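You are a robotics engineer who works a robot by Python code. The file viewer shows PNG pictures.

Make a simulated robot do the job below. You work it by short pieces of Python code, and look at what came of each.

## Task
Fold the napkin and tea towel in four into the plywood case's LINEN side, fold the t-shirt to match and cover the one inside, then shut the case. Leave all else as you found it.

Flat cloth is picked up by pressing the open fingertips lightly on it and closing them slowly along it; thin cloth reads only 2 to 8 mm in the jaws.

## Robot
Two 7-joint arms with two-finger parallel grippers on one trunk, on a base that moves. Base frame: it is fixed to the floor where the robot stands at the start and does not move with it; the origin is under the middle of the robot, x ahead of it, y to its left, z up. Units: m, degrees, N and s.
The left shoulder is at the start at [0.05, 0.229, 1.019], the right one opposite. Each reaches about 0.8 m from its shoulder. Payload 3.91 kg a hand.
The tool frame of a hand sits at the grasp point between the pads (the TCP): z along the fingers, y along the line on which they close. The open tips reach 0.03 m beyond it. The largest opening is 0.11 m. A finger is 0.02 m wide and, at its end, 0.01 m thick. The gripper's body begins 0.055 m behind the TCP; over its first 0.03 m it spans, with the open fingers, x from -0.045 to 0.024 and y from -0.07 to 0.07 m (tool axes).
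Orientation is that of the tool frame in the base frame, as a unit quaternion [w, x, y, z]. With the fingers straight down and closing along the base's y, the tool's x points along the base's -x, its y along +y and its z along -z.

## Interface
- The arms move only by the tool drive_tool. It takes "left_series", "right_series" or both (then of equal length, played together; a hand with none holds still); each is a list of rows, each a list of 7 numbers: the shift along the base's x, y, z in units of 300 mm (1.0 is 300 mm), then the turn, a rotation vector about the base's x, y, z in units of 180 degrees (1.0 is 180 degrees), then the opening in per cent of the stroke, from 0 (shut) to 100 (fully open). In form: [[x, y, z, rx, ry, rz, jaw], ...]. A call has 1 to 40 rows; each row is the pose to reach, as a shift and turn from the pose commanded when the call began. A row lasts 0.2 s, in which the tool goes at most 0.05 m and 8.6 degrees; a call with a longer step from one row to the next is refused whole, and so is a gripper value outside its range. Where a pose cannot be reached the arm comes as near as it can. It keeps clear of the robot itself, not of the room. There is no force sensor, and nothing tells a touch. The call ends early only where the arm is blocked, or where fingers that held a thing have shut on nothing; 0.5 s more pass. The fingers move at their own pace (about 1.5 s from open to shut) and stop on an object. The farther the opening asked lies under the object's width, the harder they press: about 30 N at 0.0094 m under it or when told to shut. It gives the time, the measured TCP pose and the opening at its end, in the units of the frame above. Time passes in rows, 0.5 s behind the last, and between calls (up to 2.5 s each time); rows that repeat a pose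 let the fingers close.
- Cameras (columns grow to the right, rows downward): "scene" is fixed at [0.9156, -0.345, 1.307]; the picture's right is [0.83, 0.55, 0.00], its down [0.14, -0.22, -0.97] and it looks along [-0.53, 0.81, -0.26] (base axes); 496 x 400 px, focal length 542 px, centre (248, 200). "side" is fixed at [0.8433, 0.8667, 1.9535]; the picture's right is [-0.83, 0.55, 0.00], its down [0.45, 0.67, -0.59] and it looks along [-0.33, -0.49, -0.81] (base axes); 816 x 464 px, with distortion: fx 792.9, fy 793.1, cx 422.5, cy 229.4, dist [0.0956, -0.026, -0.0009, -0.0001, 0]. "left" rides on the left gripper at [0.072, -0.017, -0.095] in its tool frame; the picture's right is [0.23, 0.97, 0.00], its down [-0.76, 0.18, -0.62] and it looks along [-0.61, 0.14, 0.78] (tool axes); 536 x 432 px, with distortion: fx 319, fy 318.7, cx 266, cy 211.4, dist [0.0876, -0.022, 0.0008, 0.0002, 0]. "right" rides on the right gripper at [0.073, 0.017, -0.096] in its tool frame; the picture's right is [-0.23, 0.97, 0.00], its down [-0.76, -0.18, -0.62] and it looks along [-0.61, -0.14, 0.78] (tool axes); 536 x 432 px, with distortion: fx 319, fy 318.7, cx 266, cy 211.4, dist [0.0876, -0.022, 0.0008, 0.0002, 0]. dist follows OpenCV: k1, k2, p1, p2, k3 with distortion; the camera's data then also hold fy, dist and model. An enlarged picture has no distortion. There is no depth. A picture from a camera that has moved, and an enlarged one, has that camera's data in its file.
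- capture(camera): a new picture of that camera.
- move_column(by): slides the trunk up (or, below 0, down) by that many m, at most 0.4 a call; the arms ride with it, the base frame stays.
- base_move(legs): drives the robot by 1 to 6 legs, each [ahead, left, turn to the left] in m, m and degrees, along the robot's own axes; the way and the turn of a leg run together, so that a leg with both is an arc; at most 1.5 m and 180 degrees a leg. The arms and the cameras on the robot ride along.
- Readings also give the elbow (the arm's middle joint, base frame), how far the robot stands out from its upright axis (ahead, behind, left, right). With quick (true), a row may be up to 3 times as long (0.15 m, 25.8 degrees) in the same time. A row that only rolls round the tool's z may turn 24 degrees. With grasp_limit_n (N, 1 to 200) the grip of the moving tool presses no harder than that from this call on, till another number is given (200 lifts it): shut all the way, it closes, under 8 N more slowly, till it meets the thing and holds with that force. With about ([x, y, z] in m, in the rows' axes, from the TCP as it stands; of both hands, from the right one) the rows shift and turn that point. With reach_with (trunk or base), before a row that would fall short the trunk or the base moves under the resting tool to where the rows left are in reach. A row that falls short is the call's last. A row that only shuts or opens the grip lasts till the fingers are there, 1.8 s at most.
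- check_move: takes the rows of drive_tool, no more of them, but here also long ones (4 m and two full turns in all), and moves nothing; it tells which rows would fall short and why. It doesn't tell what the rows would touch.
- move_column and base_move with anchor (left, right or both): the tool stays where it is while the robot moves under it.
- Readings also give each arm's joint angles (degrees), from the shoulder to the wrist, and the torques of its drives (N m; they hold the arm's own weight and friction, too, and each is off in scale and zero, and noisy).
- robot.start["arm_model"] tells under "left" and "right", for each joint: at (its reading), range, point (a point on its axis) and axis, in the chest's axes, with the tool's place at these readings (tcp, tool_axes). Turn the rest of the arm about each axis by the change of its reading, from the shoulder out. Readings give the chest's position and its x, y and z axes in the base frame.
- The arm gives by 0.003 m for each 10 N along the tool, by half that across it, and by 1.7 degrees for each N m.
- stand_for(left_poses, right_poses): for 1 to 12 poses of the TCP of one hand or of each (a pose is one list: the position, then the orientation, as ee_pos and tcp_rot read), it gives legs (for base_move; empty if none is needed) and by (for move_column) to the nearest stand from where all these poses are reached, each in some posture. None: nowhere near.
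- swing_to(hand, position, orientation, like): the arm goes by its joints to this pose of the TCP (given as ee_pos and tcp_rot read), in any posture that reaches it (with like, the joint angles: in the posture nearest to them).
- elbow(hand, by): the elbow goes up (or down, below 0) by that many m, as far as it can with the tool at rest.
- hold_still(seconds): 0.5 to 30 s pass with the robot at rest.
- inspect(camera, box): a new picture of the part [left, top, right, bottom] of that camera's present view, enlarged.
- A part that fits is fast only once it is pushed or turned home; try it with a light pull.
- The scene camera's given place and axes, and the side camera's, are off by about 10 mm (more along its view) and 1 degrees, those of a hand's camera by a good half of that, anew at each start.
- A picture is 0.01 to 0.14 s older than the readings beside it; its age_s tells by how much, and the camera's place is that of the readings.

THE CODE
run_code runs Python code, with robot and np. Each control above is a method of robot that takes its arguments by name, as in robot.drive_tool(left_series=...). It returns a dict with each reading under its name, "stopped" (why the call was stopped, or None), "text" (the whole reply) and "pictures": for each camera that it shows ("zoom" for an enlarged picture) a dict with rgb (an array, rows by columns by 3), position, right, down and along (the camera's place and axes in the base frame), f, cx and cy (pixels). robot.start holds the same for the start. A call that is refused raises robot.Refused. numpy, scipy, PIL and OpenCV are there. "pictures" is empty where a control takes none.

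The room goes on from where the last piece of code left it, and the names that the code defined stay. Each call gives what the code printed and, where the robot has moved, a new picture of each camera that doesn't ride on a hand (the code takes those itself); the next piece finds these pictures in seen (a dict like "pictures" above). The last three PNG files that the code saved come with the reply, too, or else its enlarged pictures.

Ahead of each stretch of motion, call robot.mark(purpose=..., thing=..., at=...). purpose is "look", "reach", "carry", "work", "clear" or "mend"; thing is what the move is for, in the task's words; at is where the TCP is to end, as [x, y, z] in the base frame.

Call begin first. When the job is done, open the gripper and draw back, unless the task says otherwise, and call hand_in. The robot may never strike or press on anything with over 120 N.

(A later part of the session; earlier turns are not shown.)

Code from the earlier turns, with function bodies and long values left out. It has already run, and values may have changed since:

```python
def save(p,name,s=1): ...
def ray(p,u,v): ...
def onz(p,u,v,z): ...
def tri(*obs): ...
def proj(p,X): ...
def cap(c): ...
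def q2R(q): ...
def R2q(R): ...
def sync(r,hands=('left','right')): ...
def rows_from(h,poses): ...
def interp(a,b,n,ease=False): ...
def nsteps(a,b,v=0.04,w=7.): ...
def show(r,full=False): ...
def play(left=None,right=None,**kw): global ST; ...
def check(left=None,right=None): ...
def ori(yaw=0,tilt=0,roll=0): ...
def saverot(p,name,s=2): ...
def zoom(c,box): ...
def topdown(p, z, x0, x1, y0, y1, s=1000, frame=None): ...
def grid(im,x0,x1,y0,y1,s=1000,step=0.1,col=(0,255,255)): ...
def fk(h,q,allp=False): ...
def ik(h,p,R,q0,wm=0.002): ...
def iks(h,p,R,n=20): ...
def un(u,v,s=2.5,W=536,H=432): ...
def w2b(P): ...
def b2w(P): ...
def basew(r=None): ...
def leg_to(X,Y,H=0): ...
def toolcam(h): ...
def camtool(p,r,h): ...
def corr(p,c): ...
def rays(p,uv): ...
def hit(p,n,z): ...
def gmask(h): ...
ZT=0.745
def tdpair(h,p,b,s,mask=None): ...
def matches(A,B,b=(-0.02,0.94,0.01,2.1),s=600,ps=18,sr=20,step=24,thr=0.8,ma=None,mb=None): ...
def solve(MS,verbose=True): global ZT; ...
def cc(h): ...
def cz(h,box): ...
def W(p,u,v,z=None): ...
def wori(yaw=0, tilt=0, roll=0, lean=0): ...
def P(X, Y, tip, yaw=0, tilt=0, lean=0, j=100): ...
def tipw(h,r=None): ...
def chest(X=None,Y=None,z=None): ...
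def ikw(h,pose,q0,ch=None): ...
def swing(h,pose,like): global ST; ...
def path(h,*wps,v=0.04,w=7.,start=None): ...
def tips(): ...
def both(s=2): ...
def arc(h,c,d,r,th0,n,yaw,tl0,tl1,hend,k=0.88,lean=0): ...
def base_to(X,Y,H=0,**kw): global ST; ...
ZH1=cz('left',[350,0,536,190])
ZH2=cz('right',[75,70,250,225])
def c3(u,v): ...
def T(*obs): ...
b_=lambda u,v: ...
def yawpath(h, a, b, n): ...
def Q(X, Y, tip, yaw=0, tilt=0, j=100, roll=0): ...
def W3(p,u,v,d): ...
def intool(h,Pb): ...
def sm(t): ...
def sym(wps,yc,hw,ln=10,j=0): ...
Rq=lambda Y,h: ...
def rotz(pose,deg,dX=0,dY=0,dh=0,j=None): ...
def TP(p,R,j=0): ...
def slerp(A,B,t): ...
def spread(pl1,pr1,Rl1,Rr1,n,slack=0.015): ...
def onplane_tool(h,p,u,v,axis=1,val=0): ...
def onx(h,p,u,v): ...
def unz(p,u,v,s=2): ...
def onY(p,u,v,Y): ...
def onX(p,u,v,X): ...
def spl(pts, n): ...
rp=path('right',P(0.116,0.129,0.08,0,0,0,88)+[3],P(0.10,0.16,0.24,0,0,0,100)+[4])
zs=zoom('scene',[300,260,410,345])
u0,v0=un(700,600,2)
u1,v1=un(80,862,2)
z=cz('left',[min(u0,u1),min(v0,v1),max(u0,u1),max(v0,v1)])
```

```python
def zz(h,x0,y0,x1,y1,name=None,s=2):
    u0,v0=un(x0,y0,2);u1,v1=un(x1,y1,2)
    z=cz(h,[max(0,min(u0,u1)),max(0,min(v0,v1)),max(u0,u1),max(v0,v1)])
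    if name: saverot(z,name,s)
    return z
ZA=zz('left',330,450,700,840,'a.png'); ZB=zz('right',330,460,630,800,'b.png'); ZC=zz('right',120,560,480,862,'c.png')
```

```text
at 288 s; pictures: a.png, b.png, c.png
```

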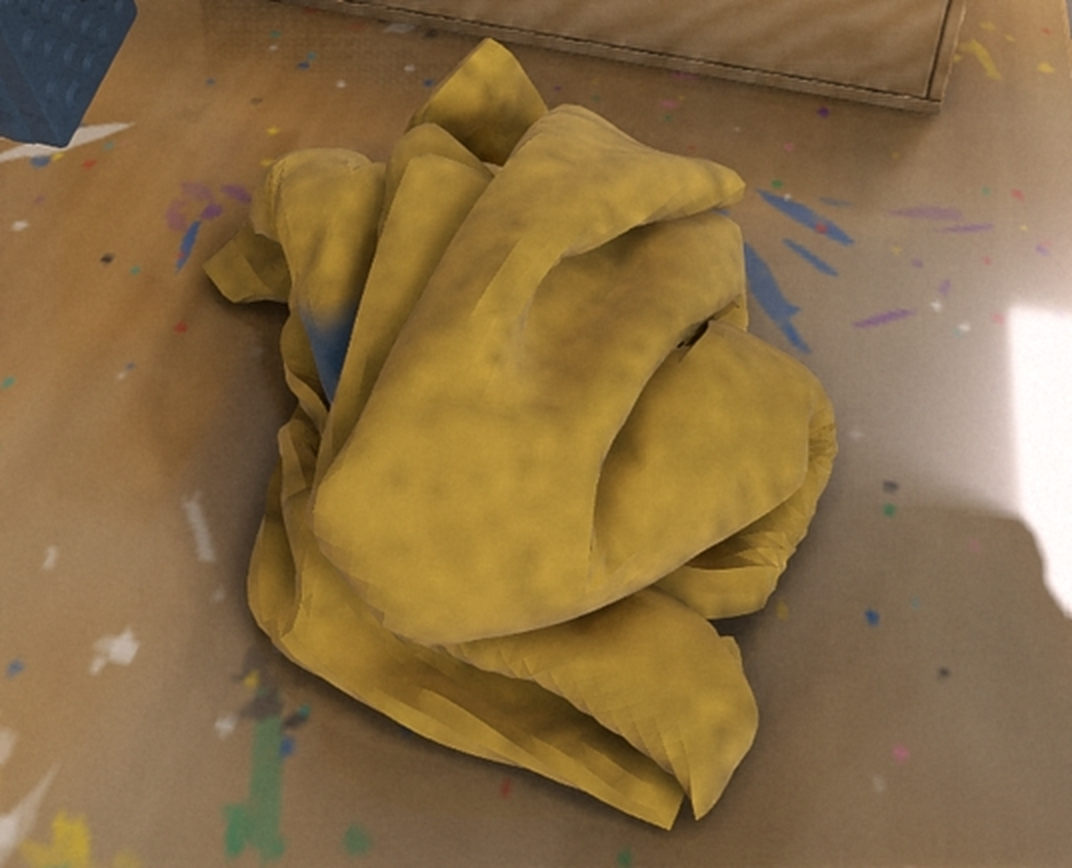

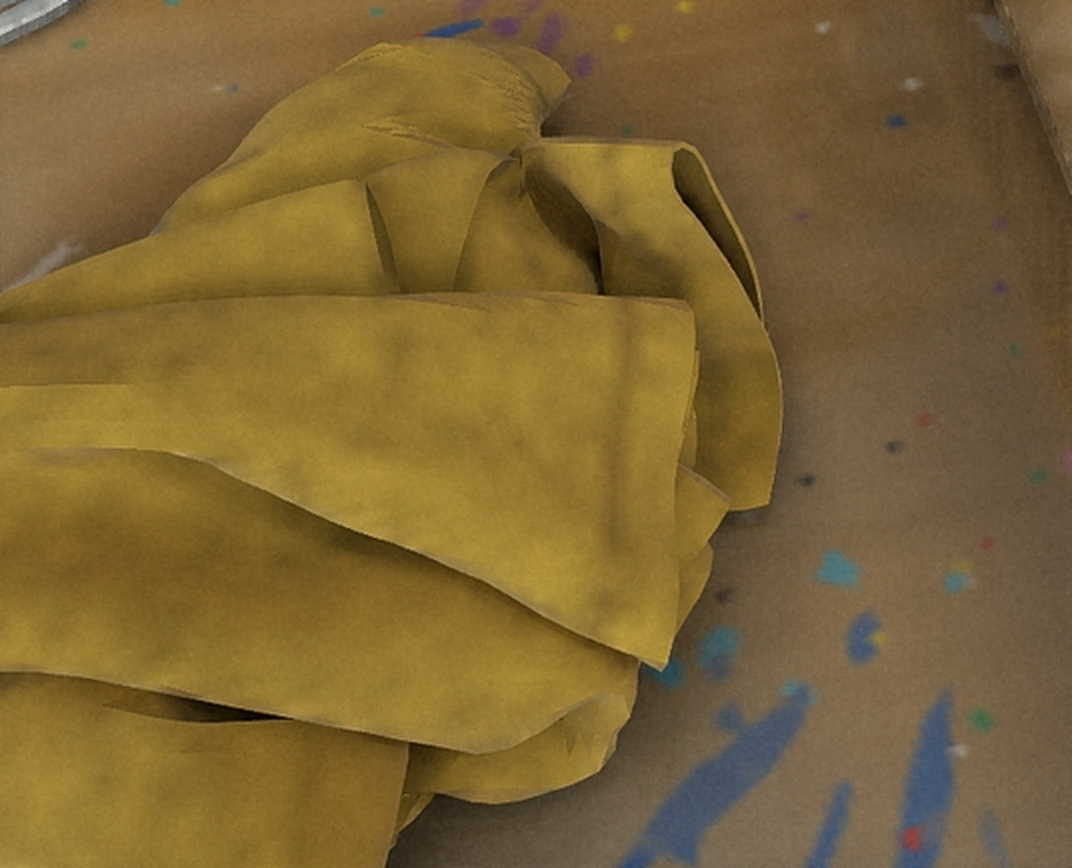

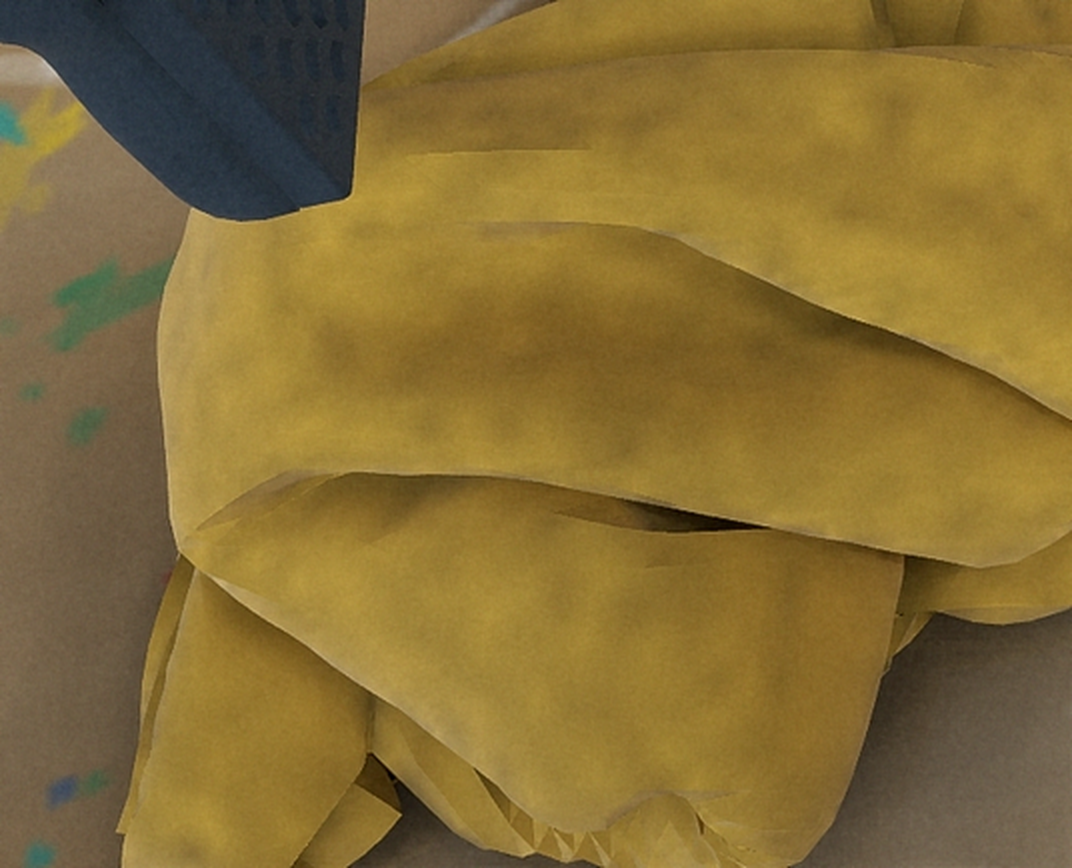

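```python
def TT(*o): return T(*[(p,*unz(p,u,v)) for p,u,v in o])
print('far corner',TT((ZB,686,146),(ZA,490,40),(ZH1,664,160)))
print('far corner inner',TT((ZB,525,143),(ZH1,578,154)))
print('far piece low end',TT((ZB,769,505),(ZH1,744,436)))
print('top near',TT((ZB,665,670),(ZA,745,190),(ZH1,569,550)))
print('top far',TT((ZB,690,302),(ZH1,665,279)))
print('pleat2',TT((ZB,365,181),(ZH1,425,177),(ZA,412,157)))
print('far tip',TT((ZB,570,82),(ZH1,687,103)), W(ZA,*unz(ZA,205,268)))
print('near cuff',W(ZA,*unz(ZA,670,828)),W(ZA,*unz(ZA,695,818),0.77))
Zf=zz('right',440,480,600,640,'a.png'); Zg=zz('left',430,455,560,560,'b.png')
```

```text
far corner (array([0.2073, 0.5984, 0.0692]), np.float64(0.0075))
far corner inner (array([0.2204, 0.6304, 0.0531]), np.float64(0.006))
far piece low end (array([ 0.1527,  0.5912, -0.0039]), np.float64(0.0052))
top near (array([0.1137, 0.6192, 0.0442]), np.float64(0.0083))
top far (array([0.1807, 0.6027, 0.0452]), np.float64(0.0051))
pleat2 (array([0.212 , 0.6642, 0.0685]), np.float64(0.0088))
far tip (array([0.2608, 0.6162, 0.0129]), np.float64(0.0066)) [0.2913 0.6574 0.7512]
near cuff [0.1069 0.7969 0.7512] [0.1019 0.8036 0.77  ]
at 288 s; pictures: a.png, b.png
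```

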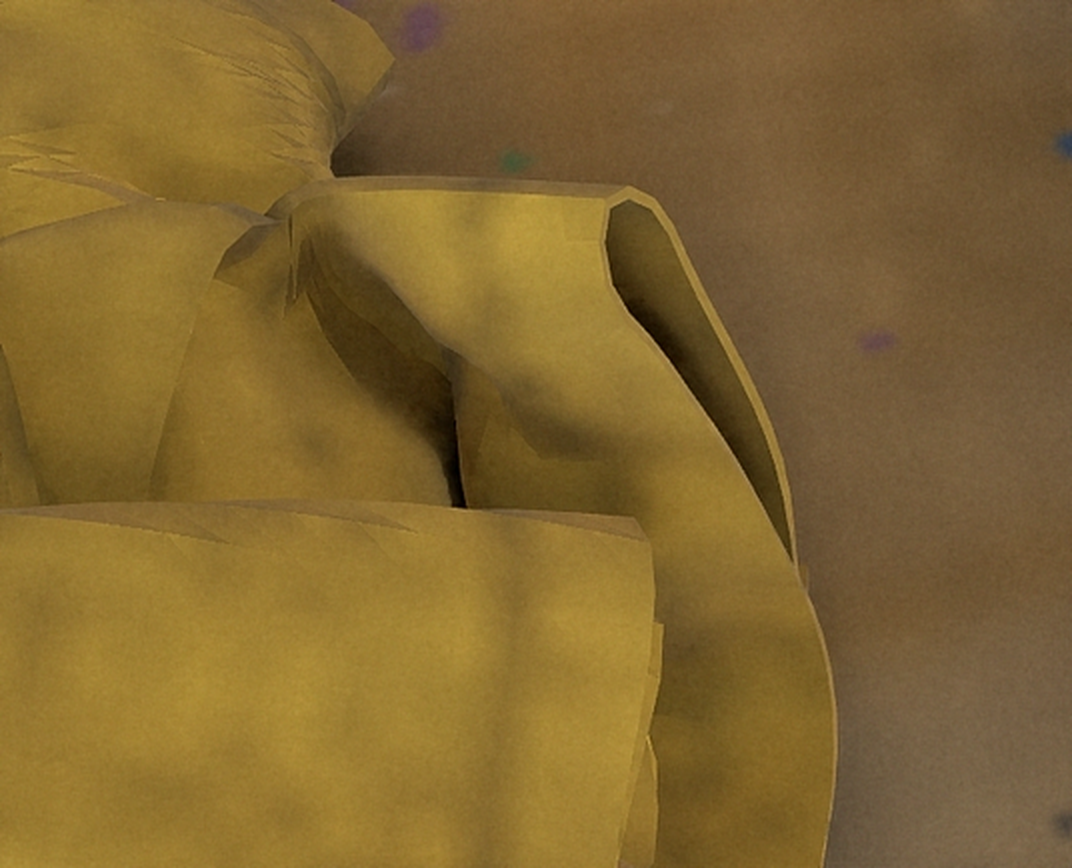

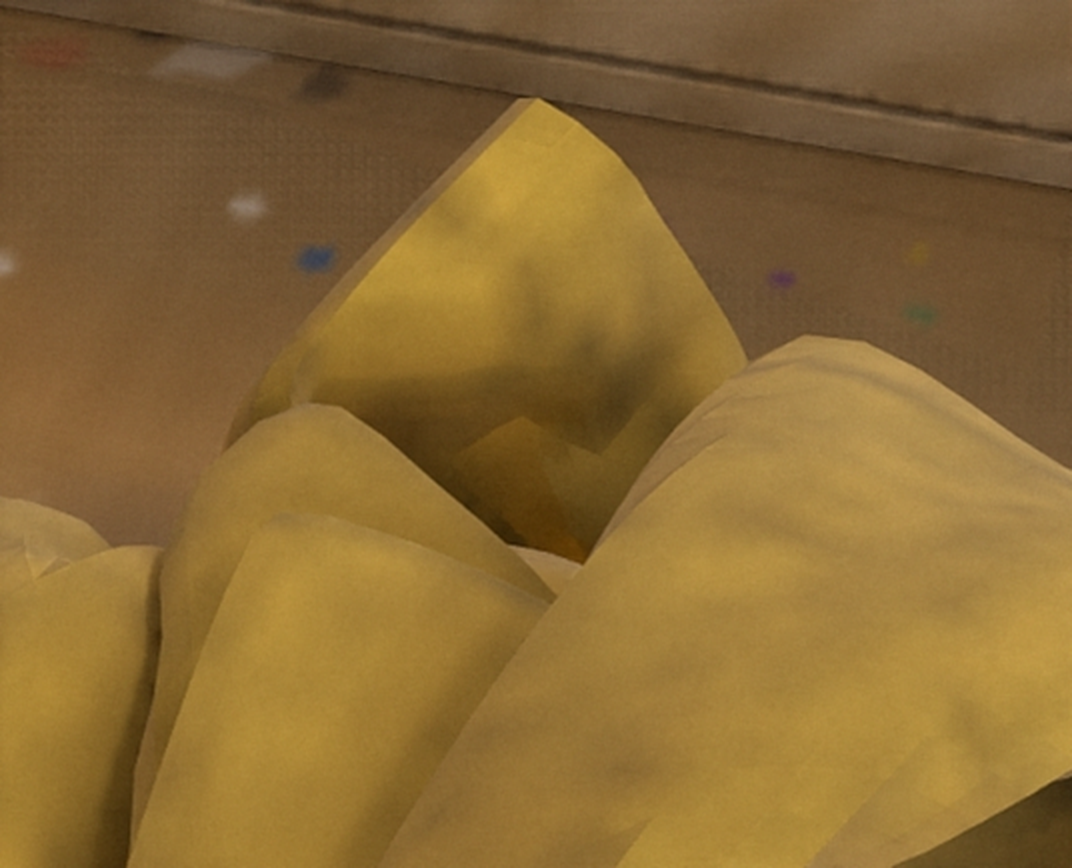

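```python
Zf=zz('left',470,700,650,840,'a.png'); Zg=zz('left',370,620,550,800,'b.png'); Zh=zz('left',530,580,680,740,'c.png')
```

```text
at 288 s; pictures: a.png, b.png, c.png
```

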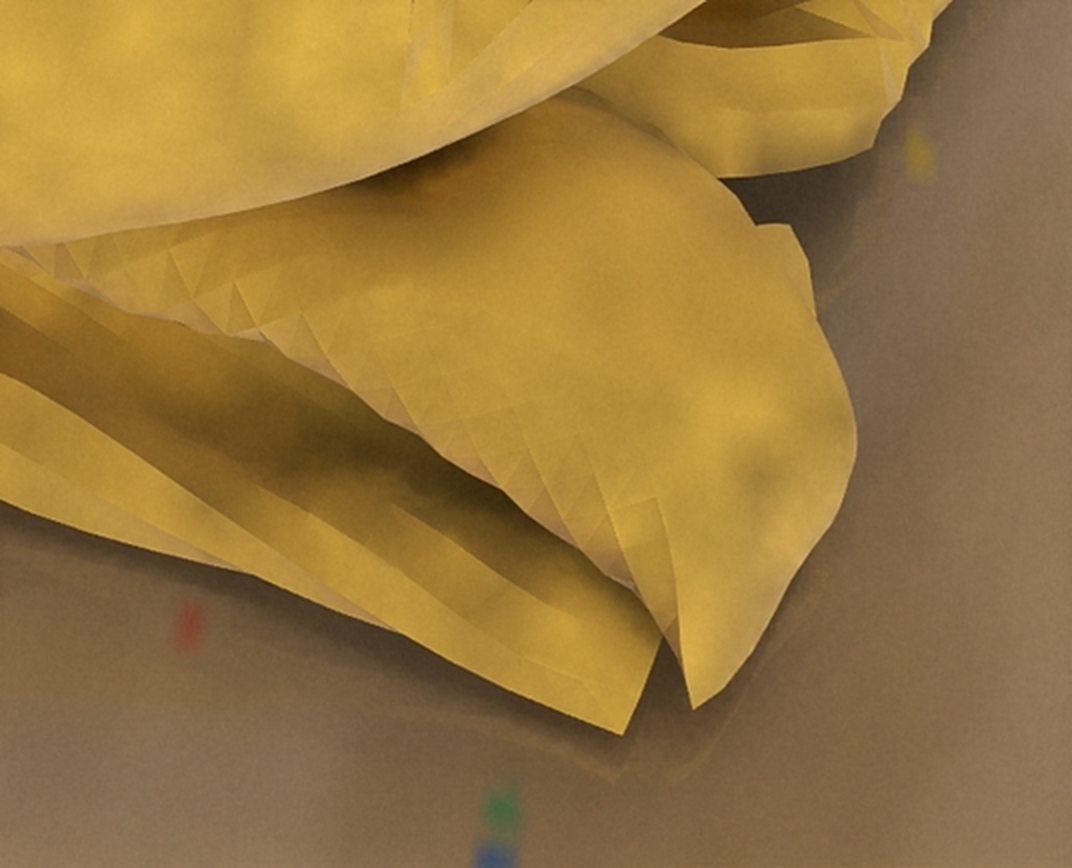

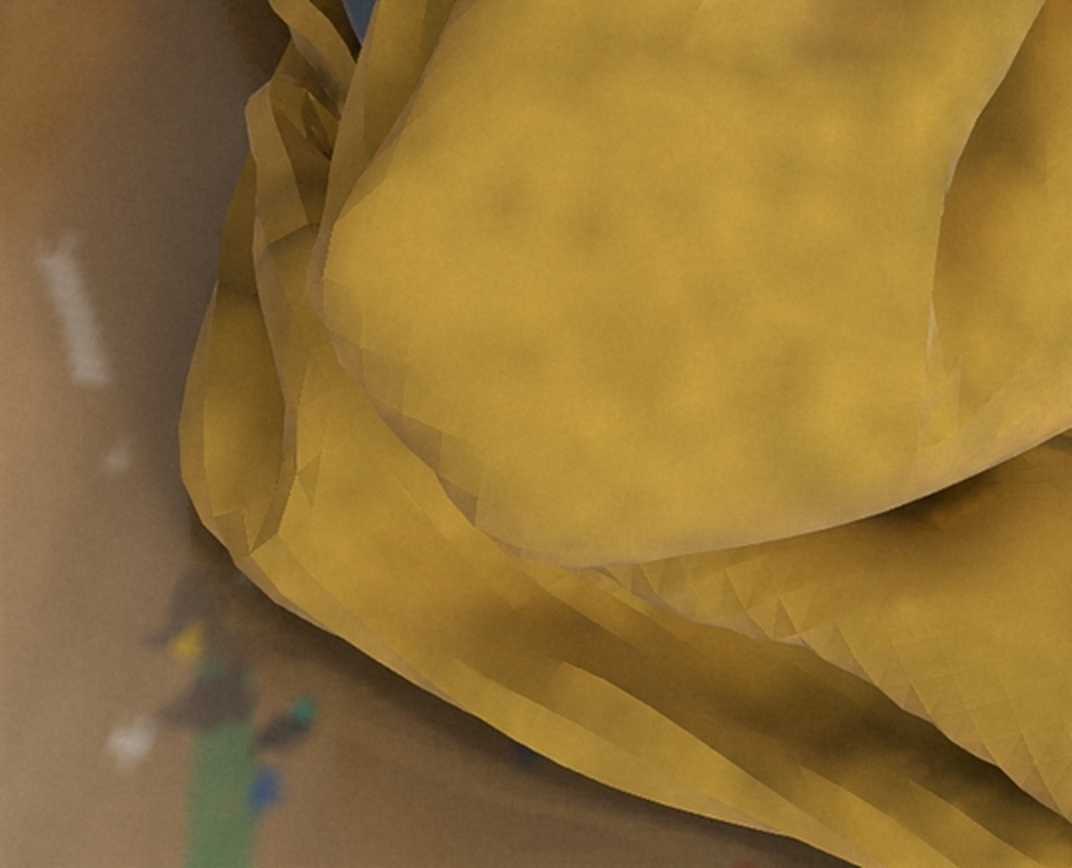

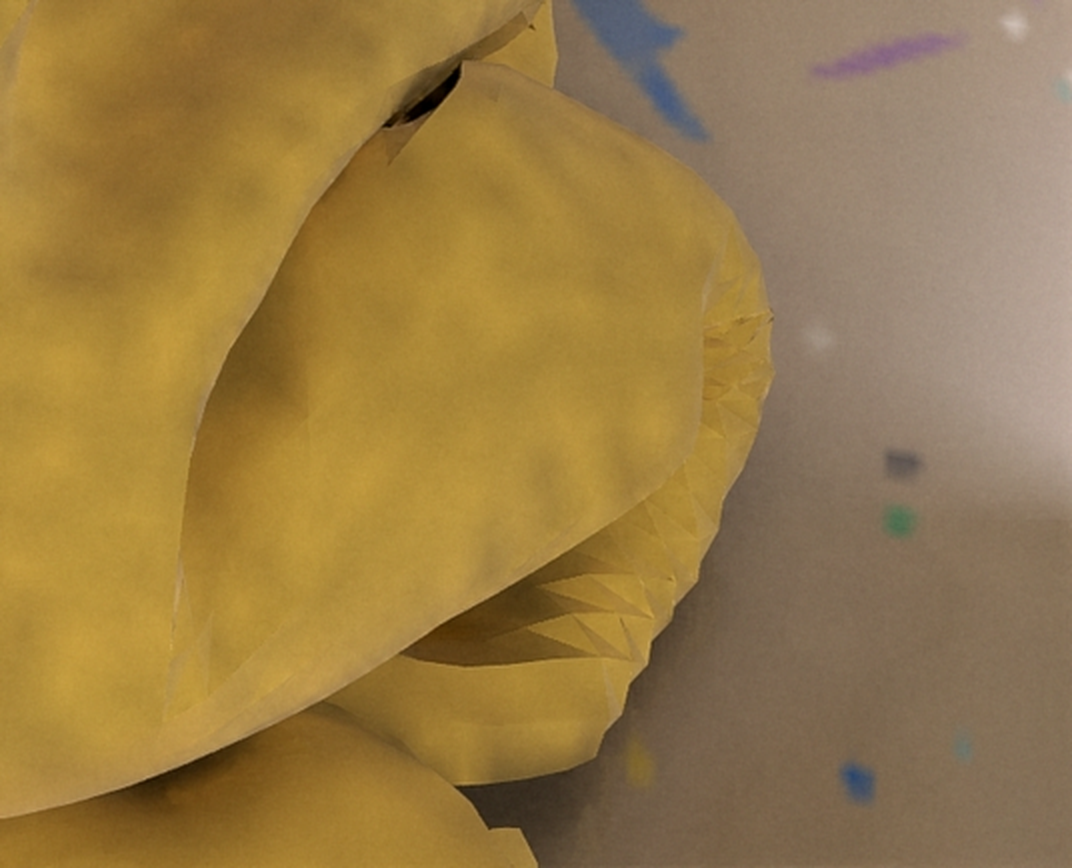

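```python
rp=yawpath('right',(0.1027,0.6278,0.24,0,0,0,100),(0.16,0.615,0.13,90,0,0,50),11)
c=check(None,rp)['text'];print(c[:300])
if 'every row' in c:
    robot.mark(purpose='reach',thing='t-shirt',at=list(w2b([0.17,0.625,ZT+0.065])))
    play(None,rp); tips()
    a,b=both()
```

```text
every row is in reach
every row is in reach
t 290.8 stopped None base [1.1005, 1.2999, -74.7] chest z 1.2007
  left [1.2484, 0.894, 1.0291] err [-0.0007 -0.0004  0.    ] rerr 0.0 w 0.11 q [98.3, 32.0, -98.9, 104.8, 102.4, -64.8, -19.1]
  right [1.002, 0.7963, 0.9104] err [-0.0004 -0.0005 -0.0008] rerr 0.1 w 0.0554 q [73.9, 48.9, -86.7, 99.7, 78.0, -83.0, -38.7]
tips L [0.1308 0.8675 0.2498] R [0.1605 0.6144 0.1292] torq [11.55, -0.35, 4.93, -1.15, 0.03, 0.23, 0.02] [8.3, 1.83, 9.33, 0.94, -0.12, 0.13, 0.04]
at 291 s; pictures: scene, side, a.png, b.png
```

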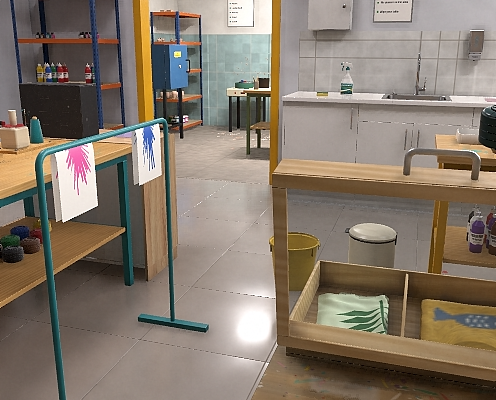

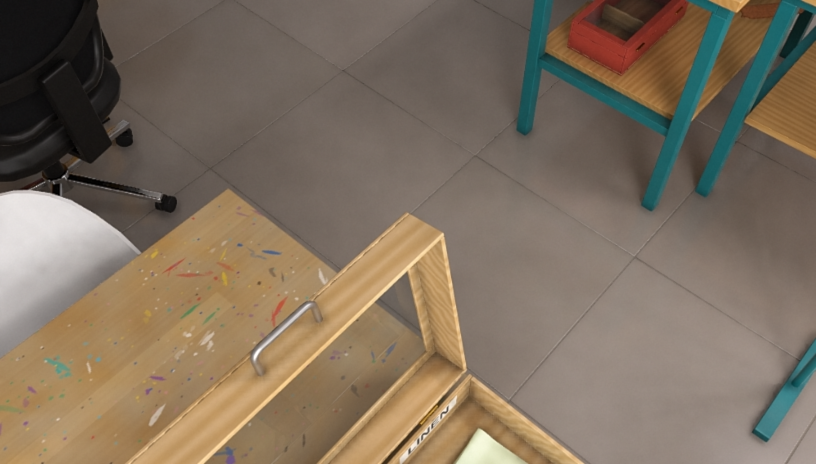

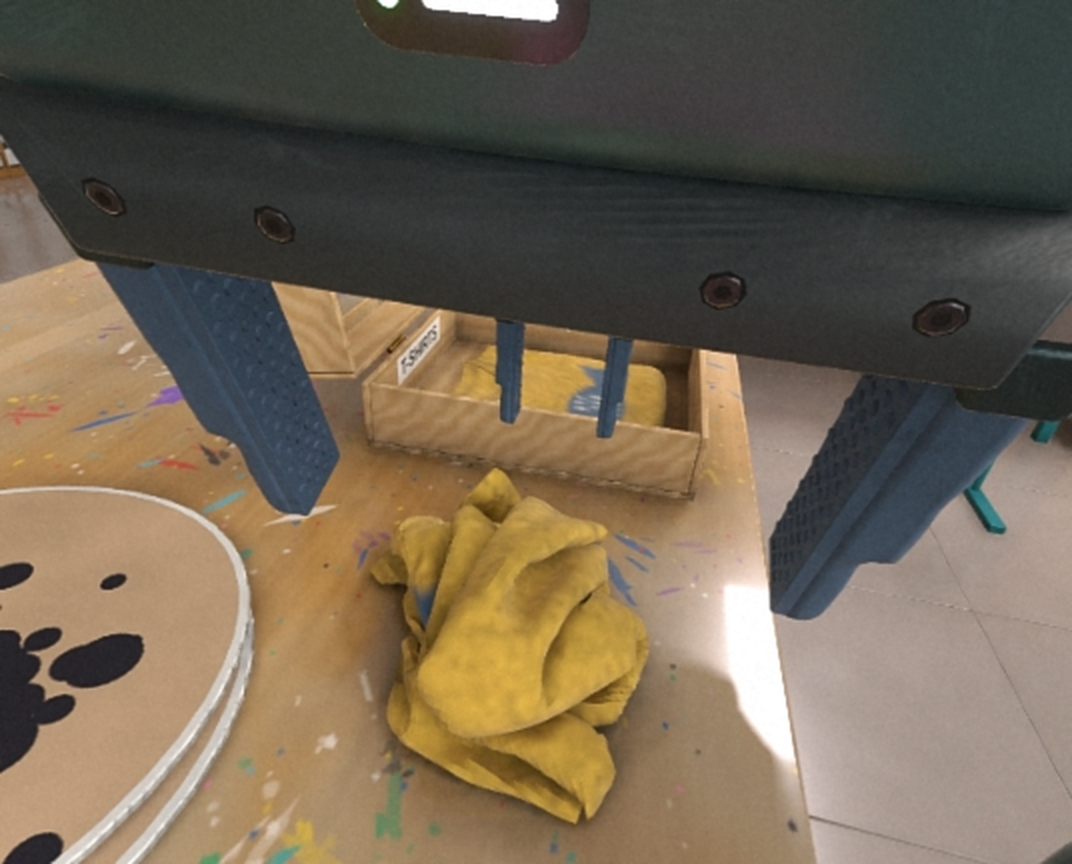

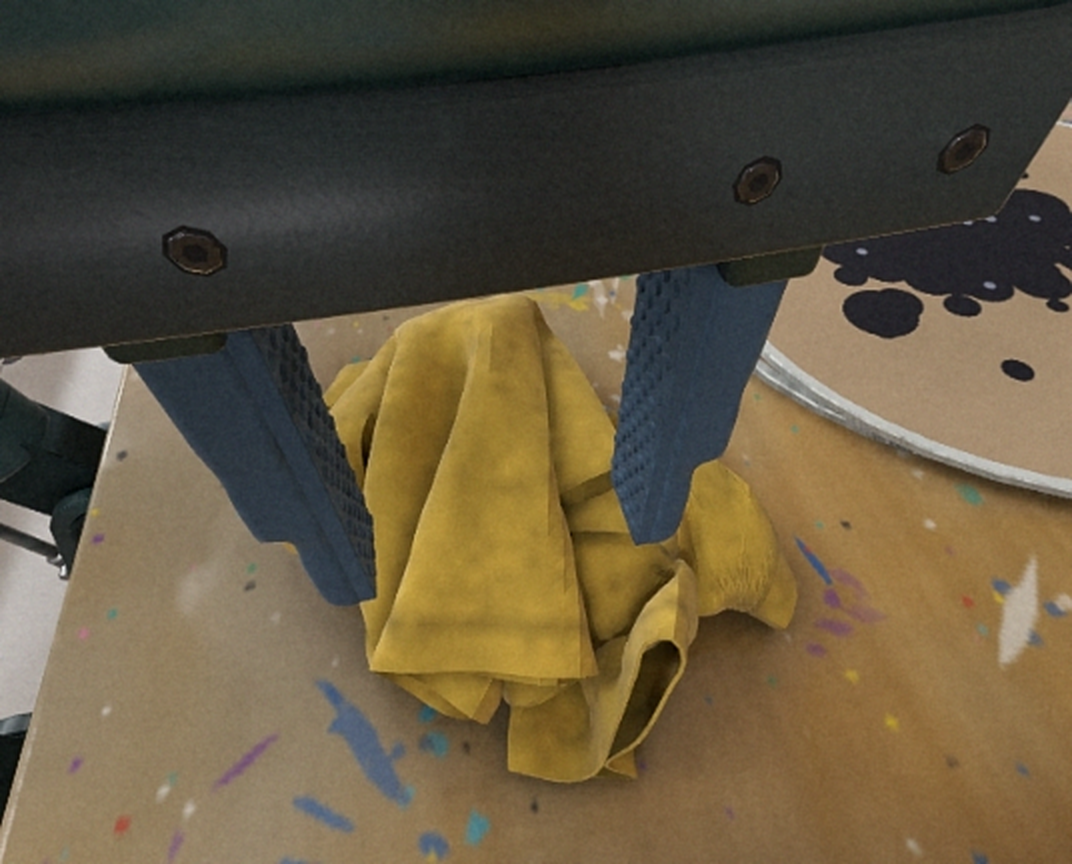

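```python
ZD=zz('right',350,480,730,800,'a.png'); ZE=zz('right',520,420,820,660,'b.png')
```

```text
at 291 s; pictures: a.png, b.png
```

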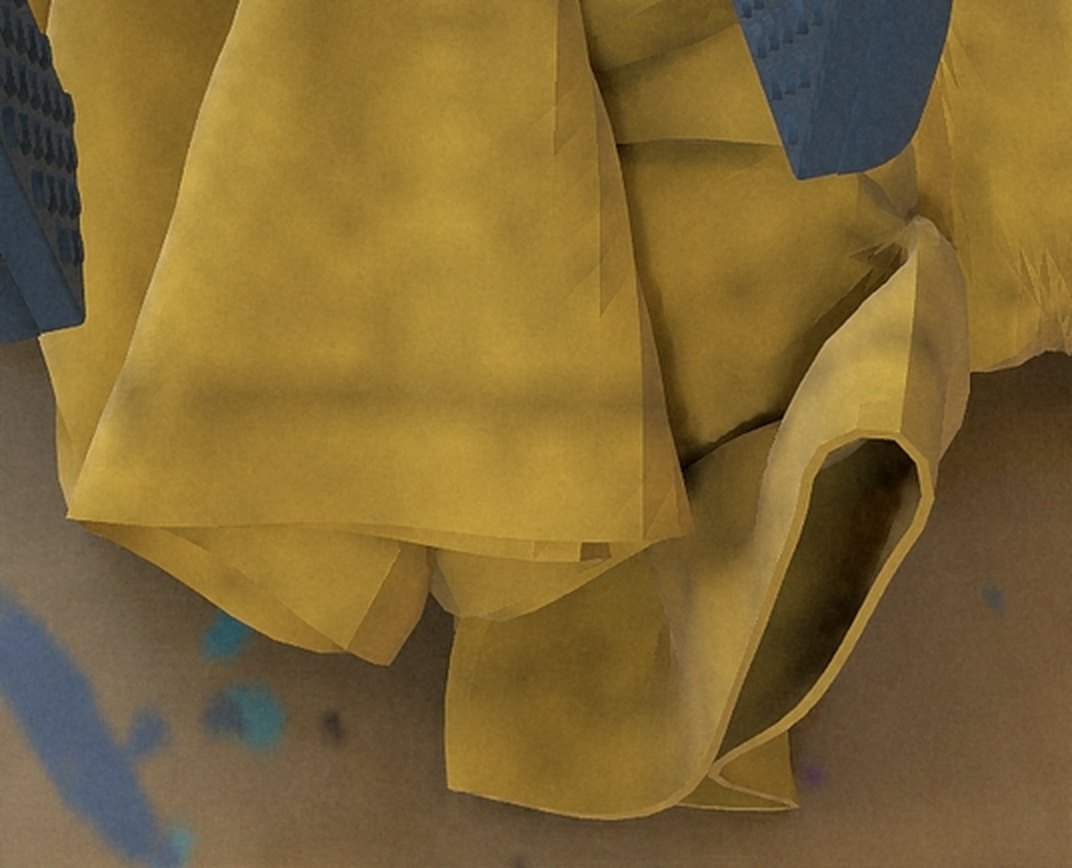

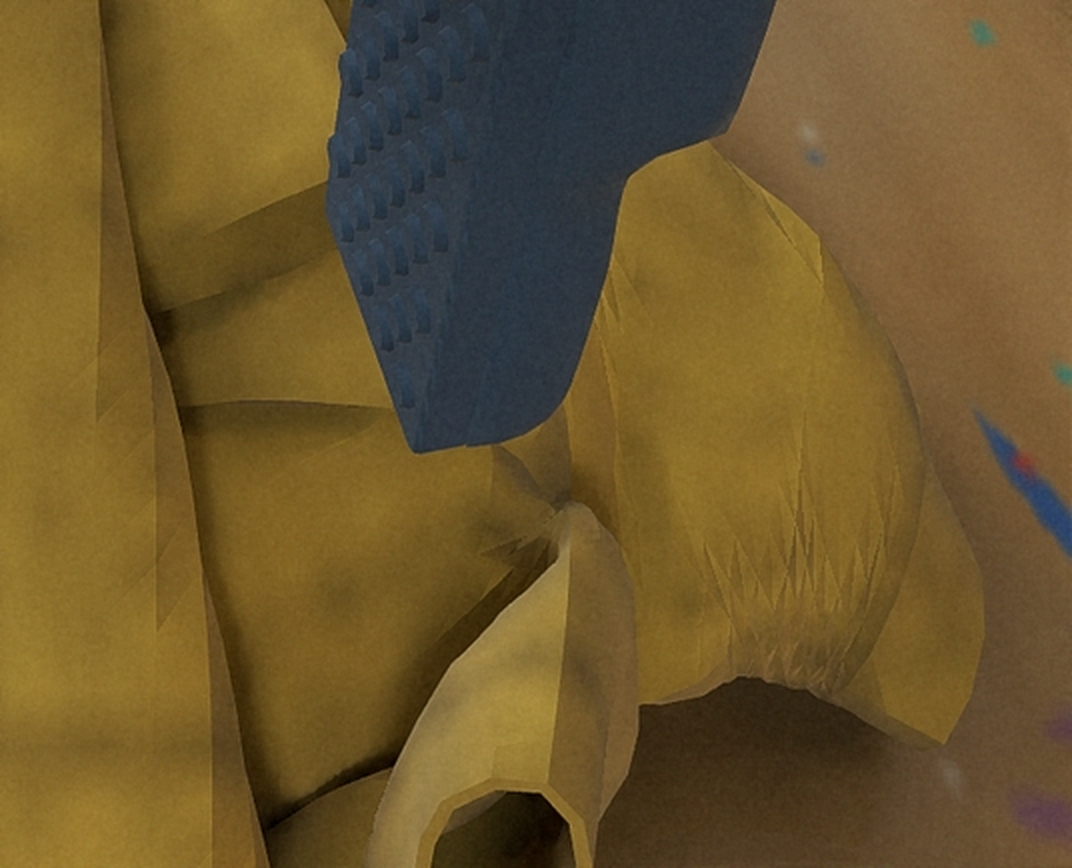

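```python
print('far',TT((ZD,690,535),(ZB,690,302)), TT((ZD,690,535),(ZH1,665,279)))
print('near',TT((ZD,68,518),(ZB,665,670)),TT((ZD,68,518),(ZA,745,190)))
print('cuff',TT((ZD,880,435),(ZB,686,146)),TT((ZD,880,435),(ZA,490,40)))
print('cuff low',TT((ZD,450,788),(ZB,730,510)))
print('under corner',TT((ZD,388,664),(ZB,727,500)))
```

```text
far (array([0.185 , 0.6033, 0.0497]), np.float64(0.0009)) (array([0.1915, 0.6148, 0.0127]), np.float64(0.0008))
near (array([0.1151, 0.6223, 0.0466]), np.float64(0.0003)) (array([0.1178, 0.6212, 0.0503]), np.float64(0.0018))
cuff (array([0.2023, 0.5995, 0.0809]), np.float64(0.0)) (array([0.2077, 0.6024, 0.0743]), np.float64(0.0034))
cuff low (array([ 0.1558,  0.5974, -0.0013]), np.float64(0.0031))
under corner (array([0.1489, 0.6028, 0.0307]), np.float64(0.0002))
at 291 s; pictures: none, as the robot has not moved
```

```python
gx,gy=0.166,0.622
rp=path('right',P(gx,gy,0.075,90,0,0,48)+[2],P(gx,gy,0.039,90,0,0,48)+[3],P(gx,gy,0.039,90,0,0,30)+[2],P(gx,gy,0.039,90,0,0,0)+[3],P(gx,gy,0.039,90,0,0,0)+[1])
play(None,rp); tips()
a,b=both()
```

```text
t 294.8 stopped None base [1.1005, 1.2999, -74.7] chest z 1.2011
  left [1.2484, 0.894, 1.0291] err [-0.0007 -0.0004  0.    ] rerr 0.0 w 0.11 q [98.3, 32.0, -98.9, 104.8, 102.4, -64.8, -19.1]
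  right [1.0101, 0.7931, 0.8198] err [-0.0007  0.0002 -0.0004] rerr 0.2 w 0.0043 q [66.1, 43.5, -91.0, 90.0, 72.2, -72.9, -40.4]
tips L [0.1308 0.8675 0.2498] R [0.1656 0.6215 0.0386] torq [11.91, -0.57, 4.88, -1.03, 0.02, 0.25, 0.04] [8.9, 2.35, 8.45, 1.31, -0.06, 0.02, 0.06]
at 295 s; pictures: scene, side, a.png, b.png
```

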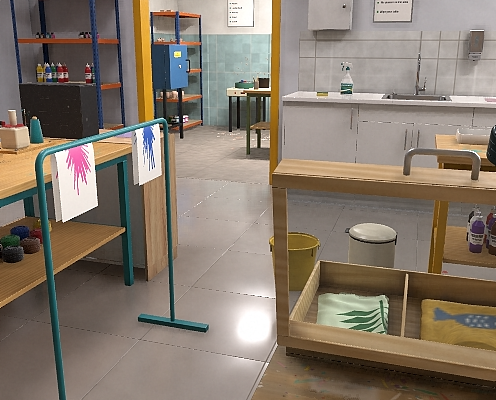

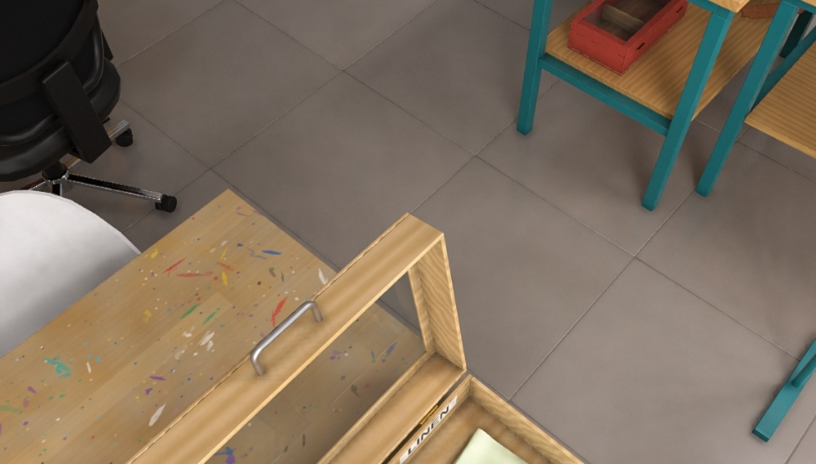

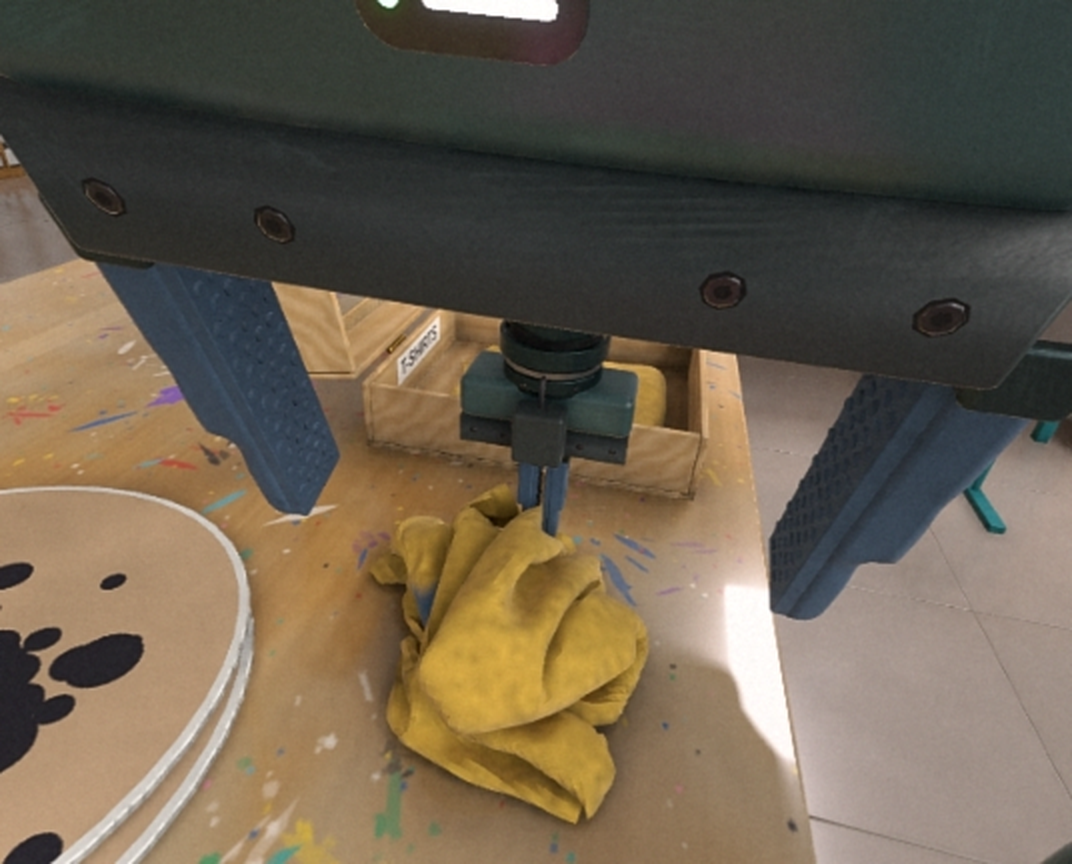

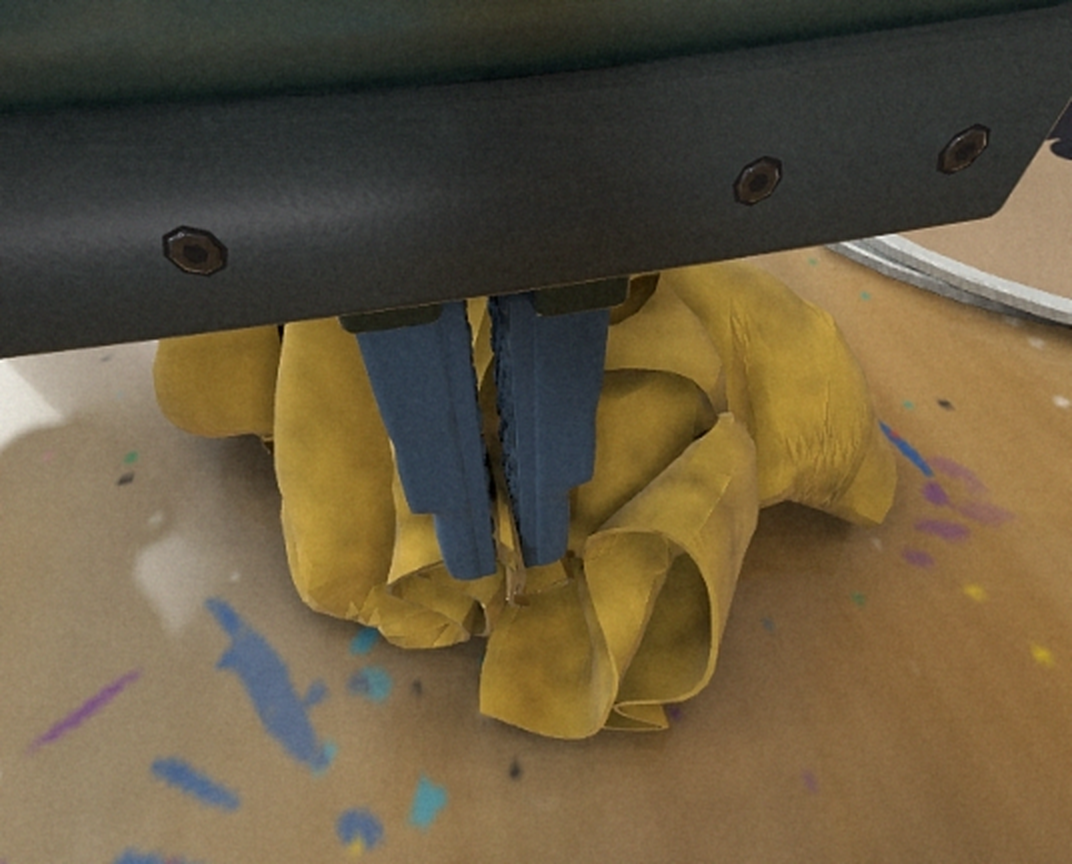

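```python
rp=spl([(gx,gy,0.039,90,0,0,0),(gx-0.005,gy+0.02,0.15,90,0,0,0),(0.14,0.70,0.38,90,15,0,0),(0.13,0.72,0.60,90,50,0,0)],17)
lp=path('left',Q(0.11,1.08,0.36,-90,55,100)+[13])
c=check(lp,rp)['text'];print(c[:600])
```

```text
every row is in reach
every row is in reach
at 295 s; pictures: scene, side
```

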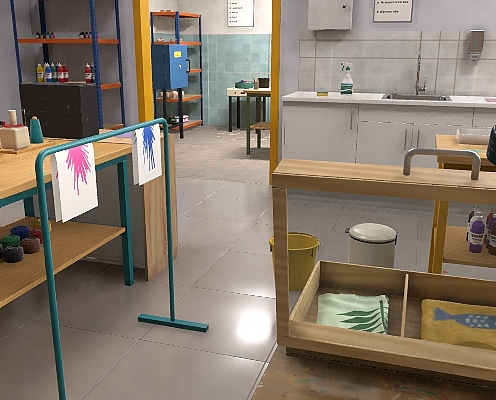

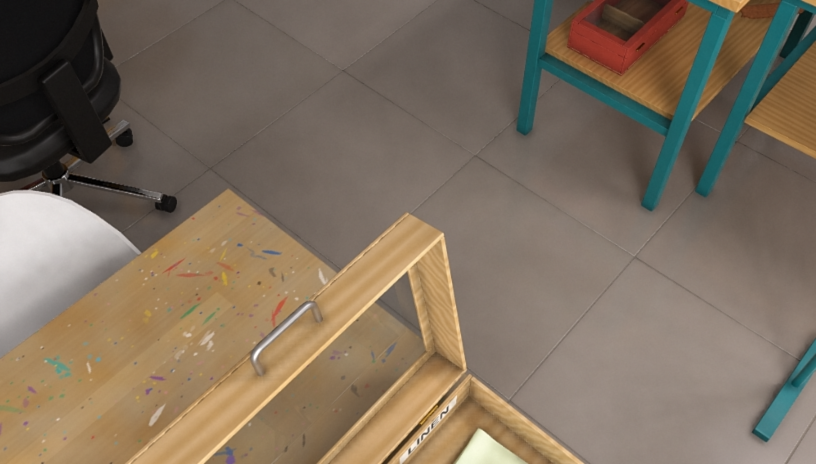

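```python
robot.mark(purpose='work',thing='t-shirt',at=list(rp[-1][0]))
play(lp,rp); tips()
a,b=both()
```

```text
t 298.7 stopped None base [1.1006, 1.2999, -74.7] chest z 1.2012
  left [1.4615, 0.9732, 1.1286] err [-0.0003 -0.0003  0.0002] rerr 0.2 w 0.11 q [89.7, 77.7, -83.0, 103.6, 141.8, -72.9, -68.9]
  right [1.0893, 0.8755, 1.3709] err [-0.0006 -0.      0.0005] rerr 0.2 w 0.0043 q [130.8, 37.2, -74.6, 111.6, 86.8, -101.8, -16.8]
tips L [0.1103 1.0797 0.3603] R [0.1298 0.7195 0.6004] torq [8.15, -0.41, 4.98, -0.7, 0.61, 0.23, 0.05] [6.5, -0.68, 6.96, -4.74, -0.95, 0.48, 0.01]
at 299 s; pictures: scene, side, a.png, b.png
```

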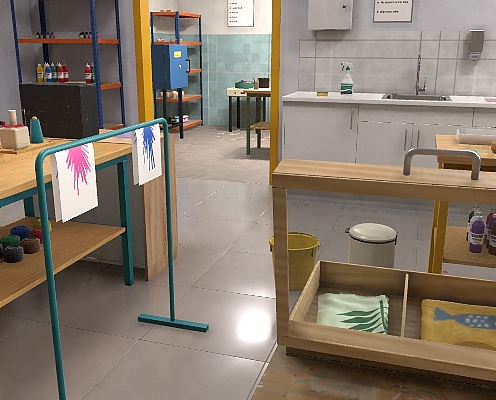

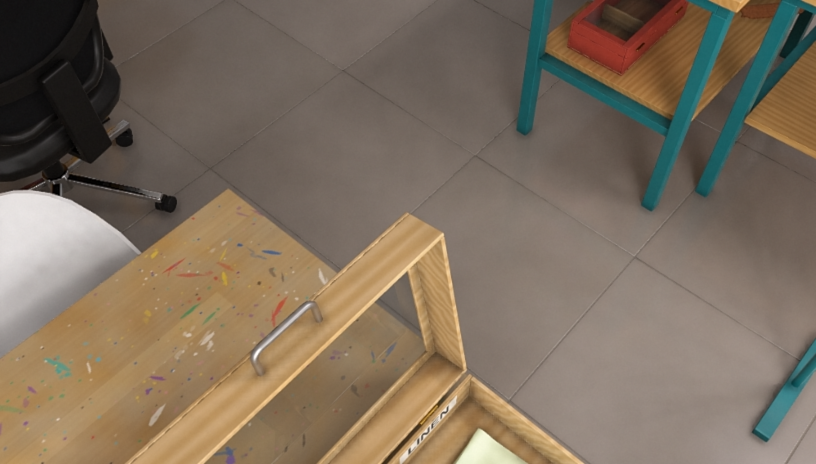

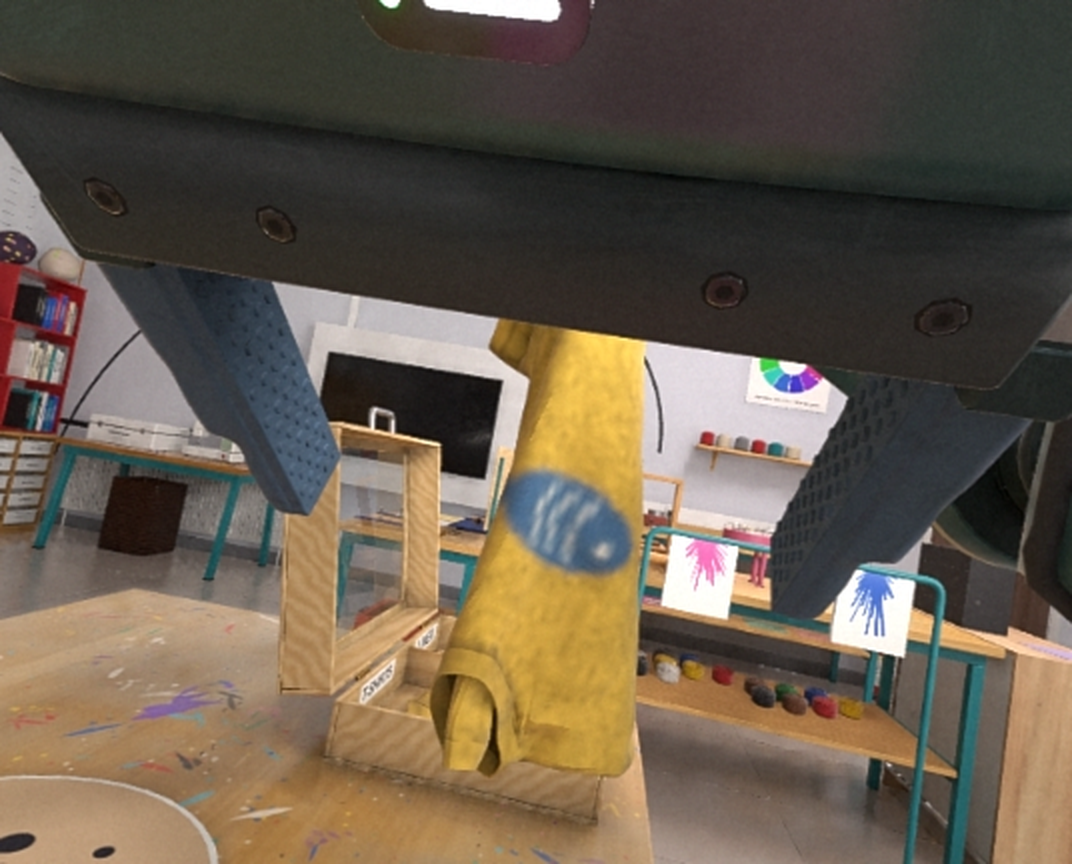

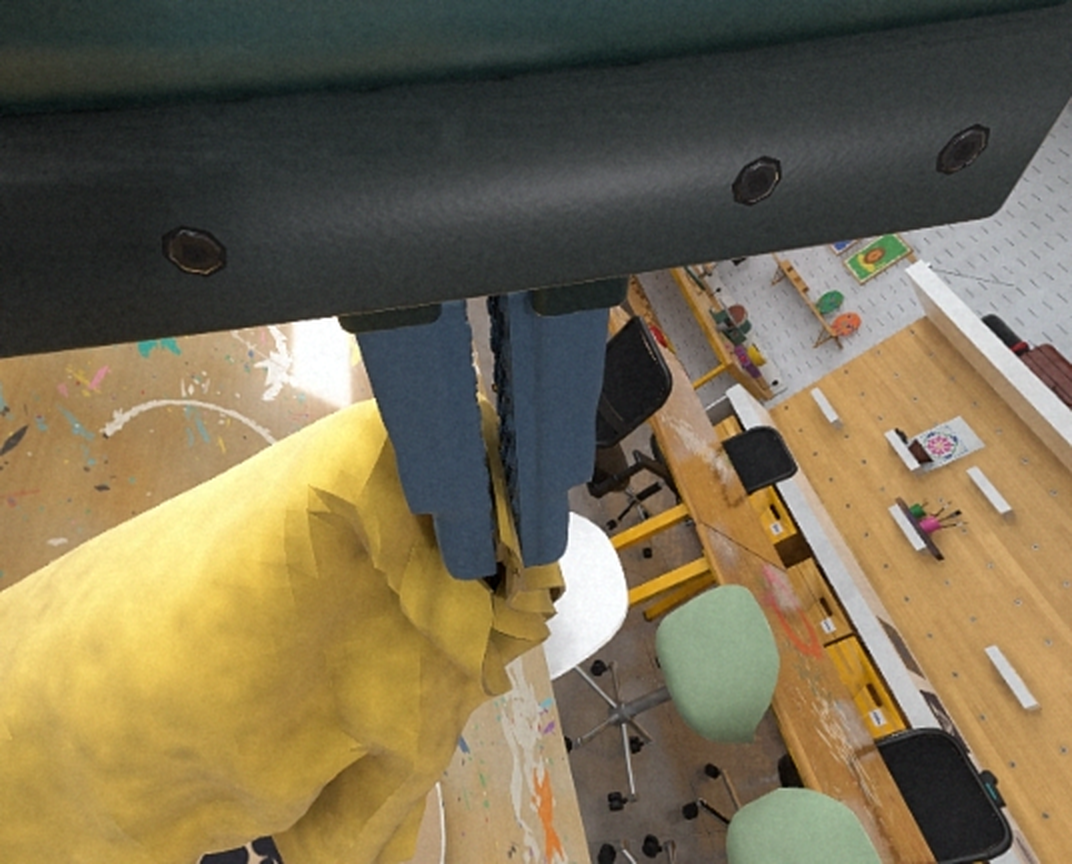

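```python
Z1=zz('left',380,310,720,800,'c.png')
robot.mark(purpose='carry',thing='t-shirt',at=list(w2b([0.13,1.36,ZT+0.62])))
base_to(-0.30,1.48,0); tips()
a,b=both()
```

```text
base [-0.3061  1.4864  0.3   ] None []
tips L [0.1073 1.7223 0.3604] R [0.1289 1.3617 0.5999] torq [7.91, -0.57, 4.77, -0.53, 0.56, 0.23, 0.05] [6.22, -0.95, 6.77, -4.45, -0.88, 0.51, 0.04]
at 308 s; pictures: scene, side, c.png, a.png, b.png
```

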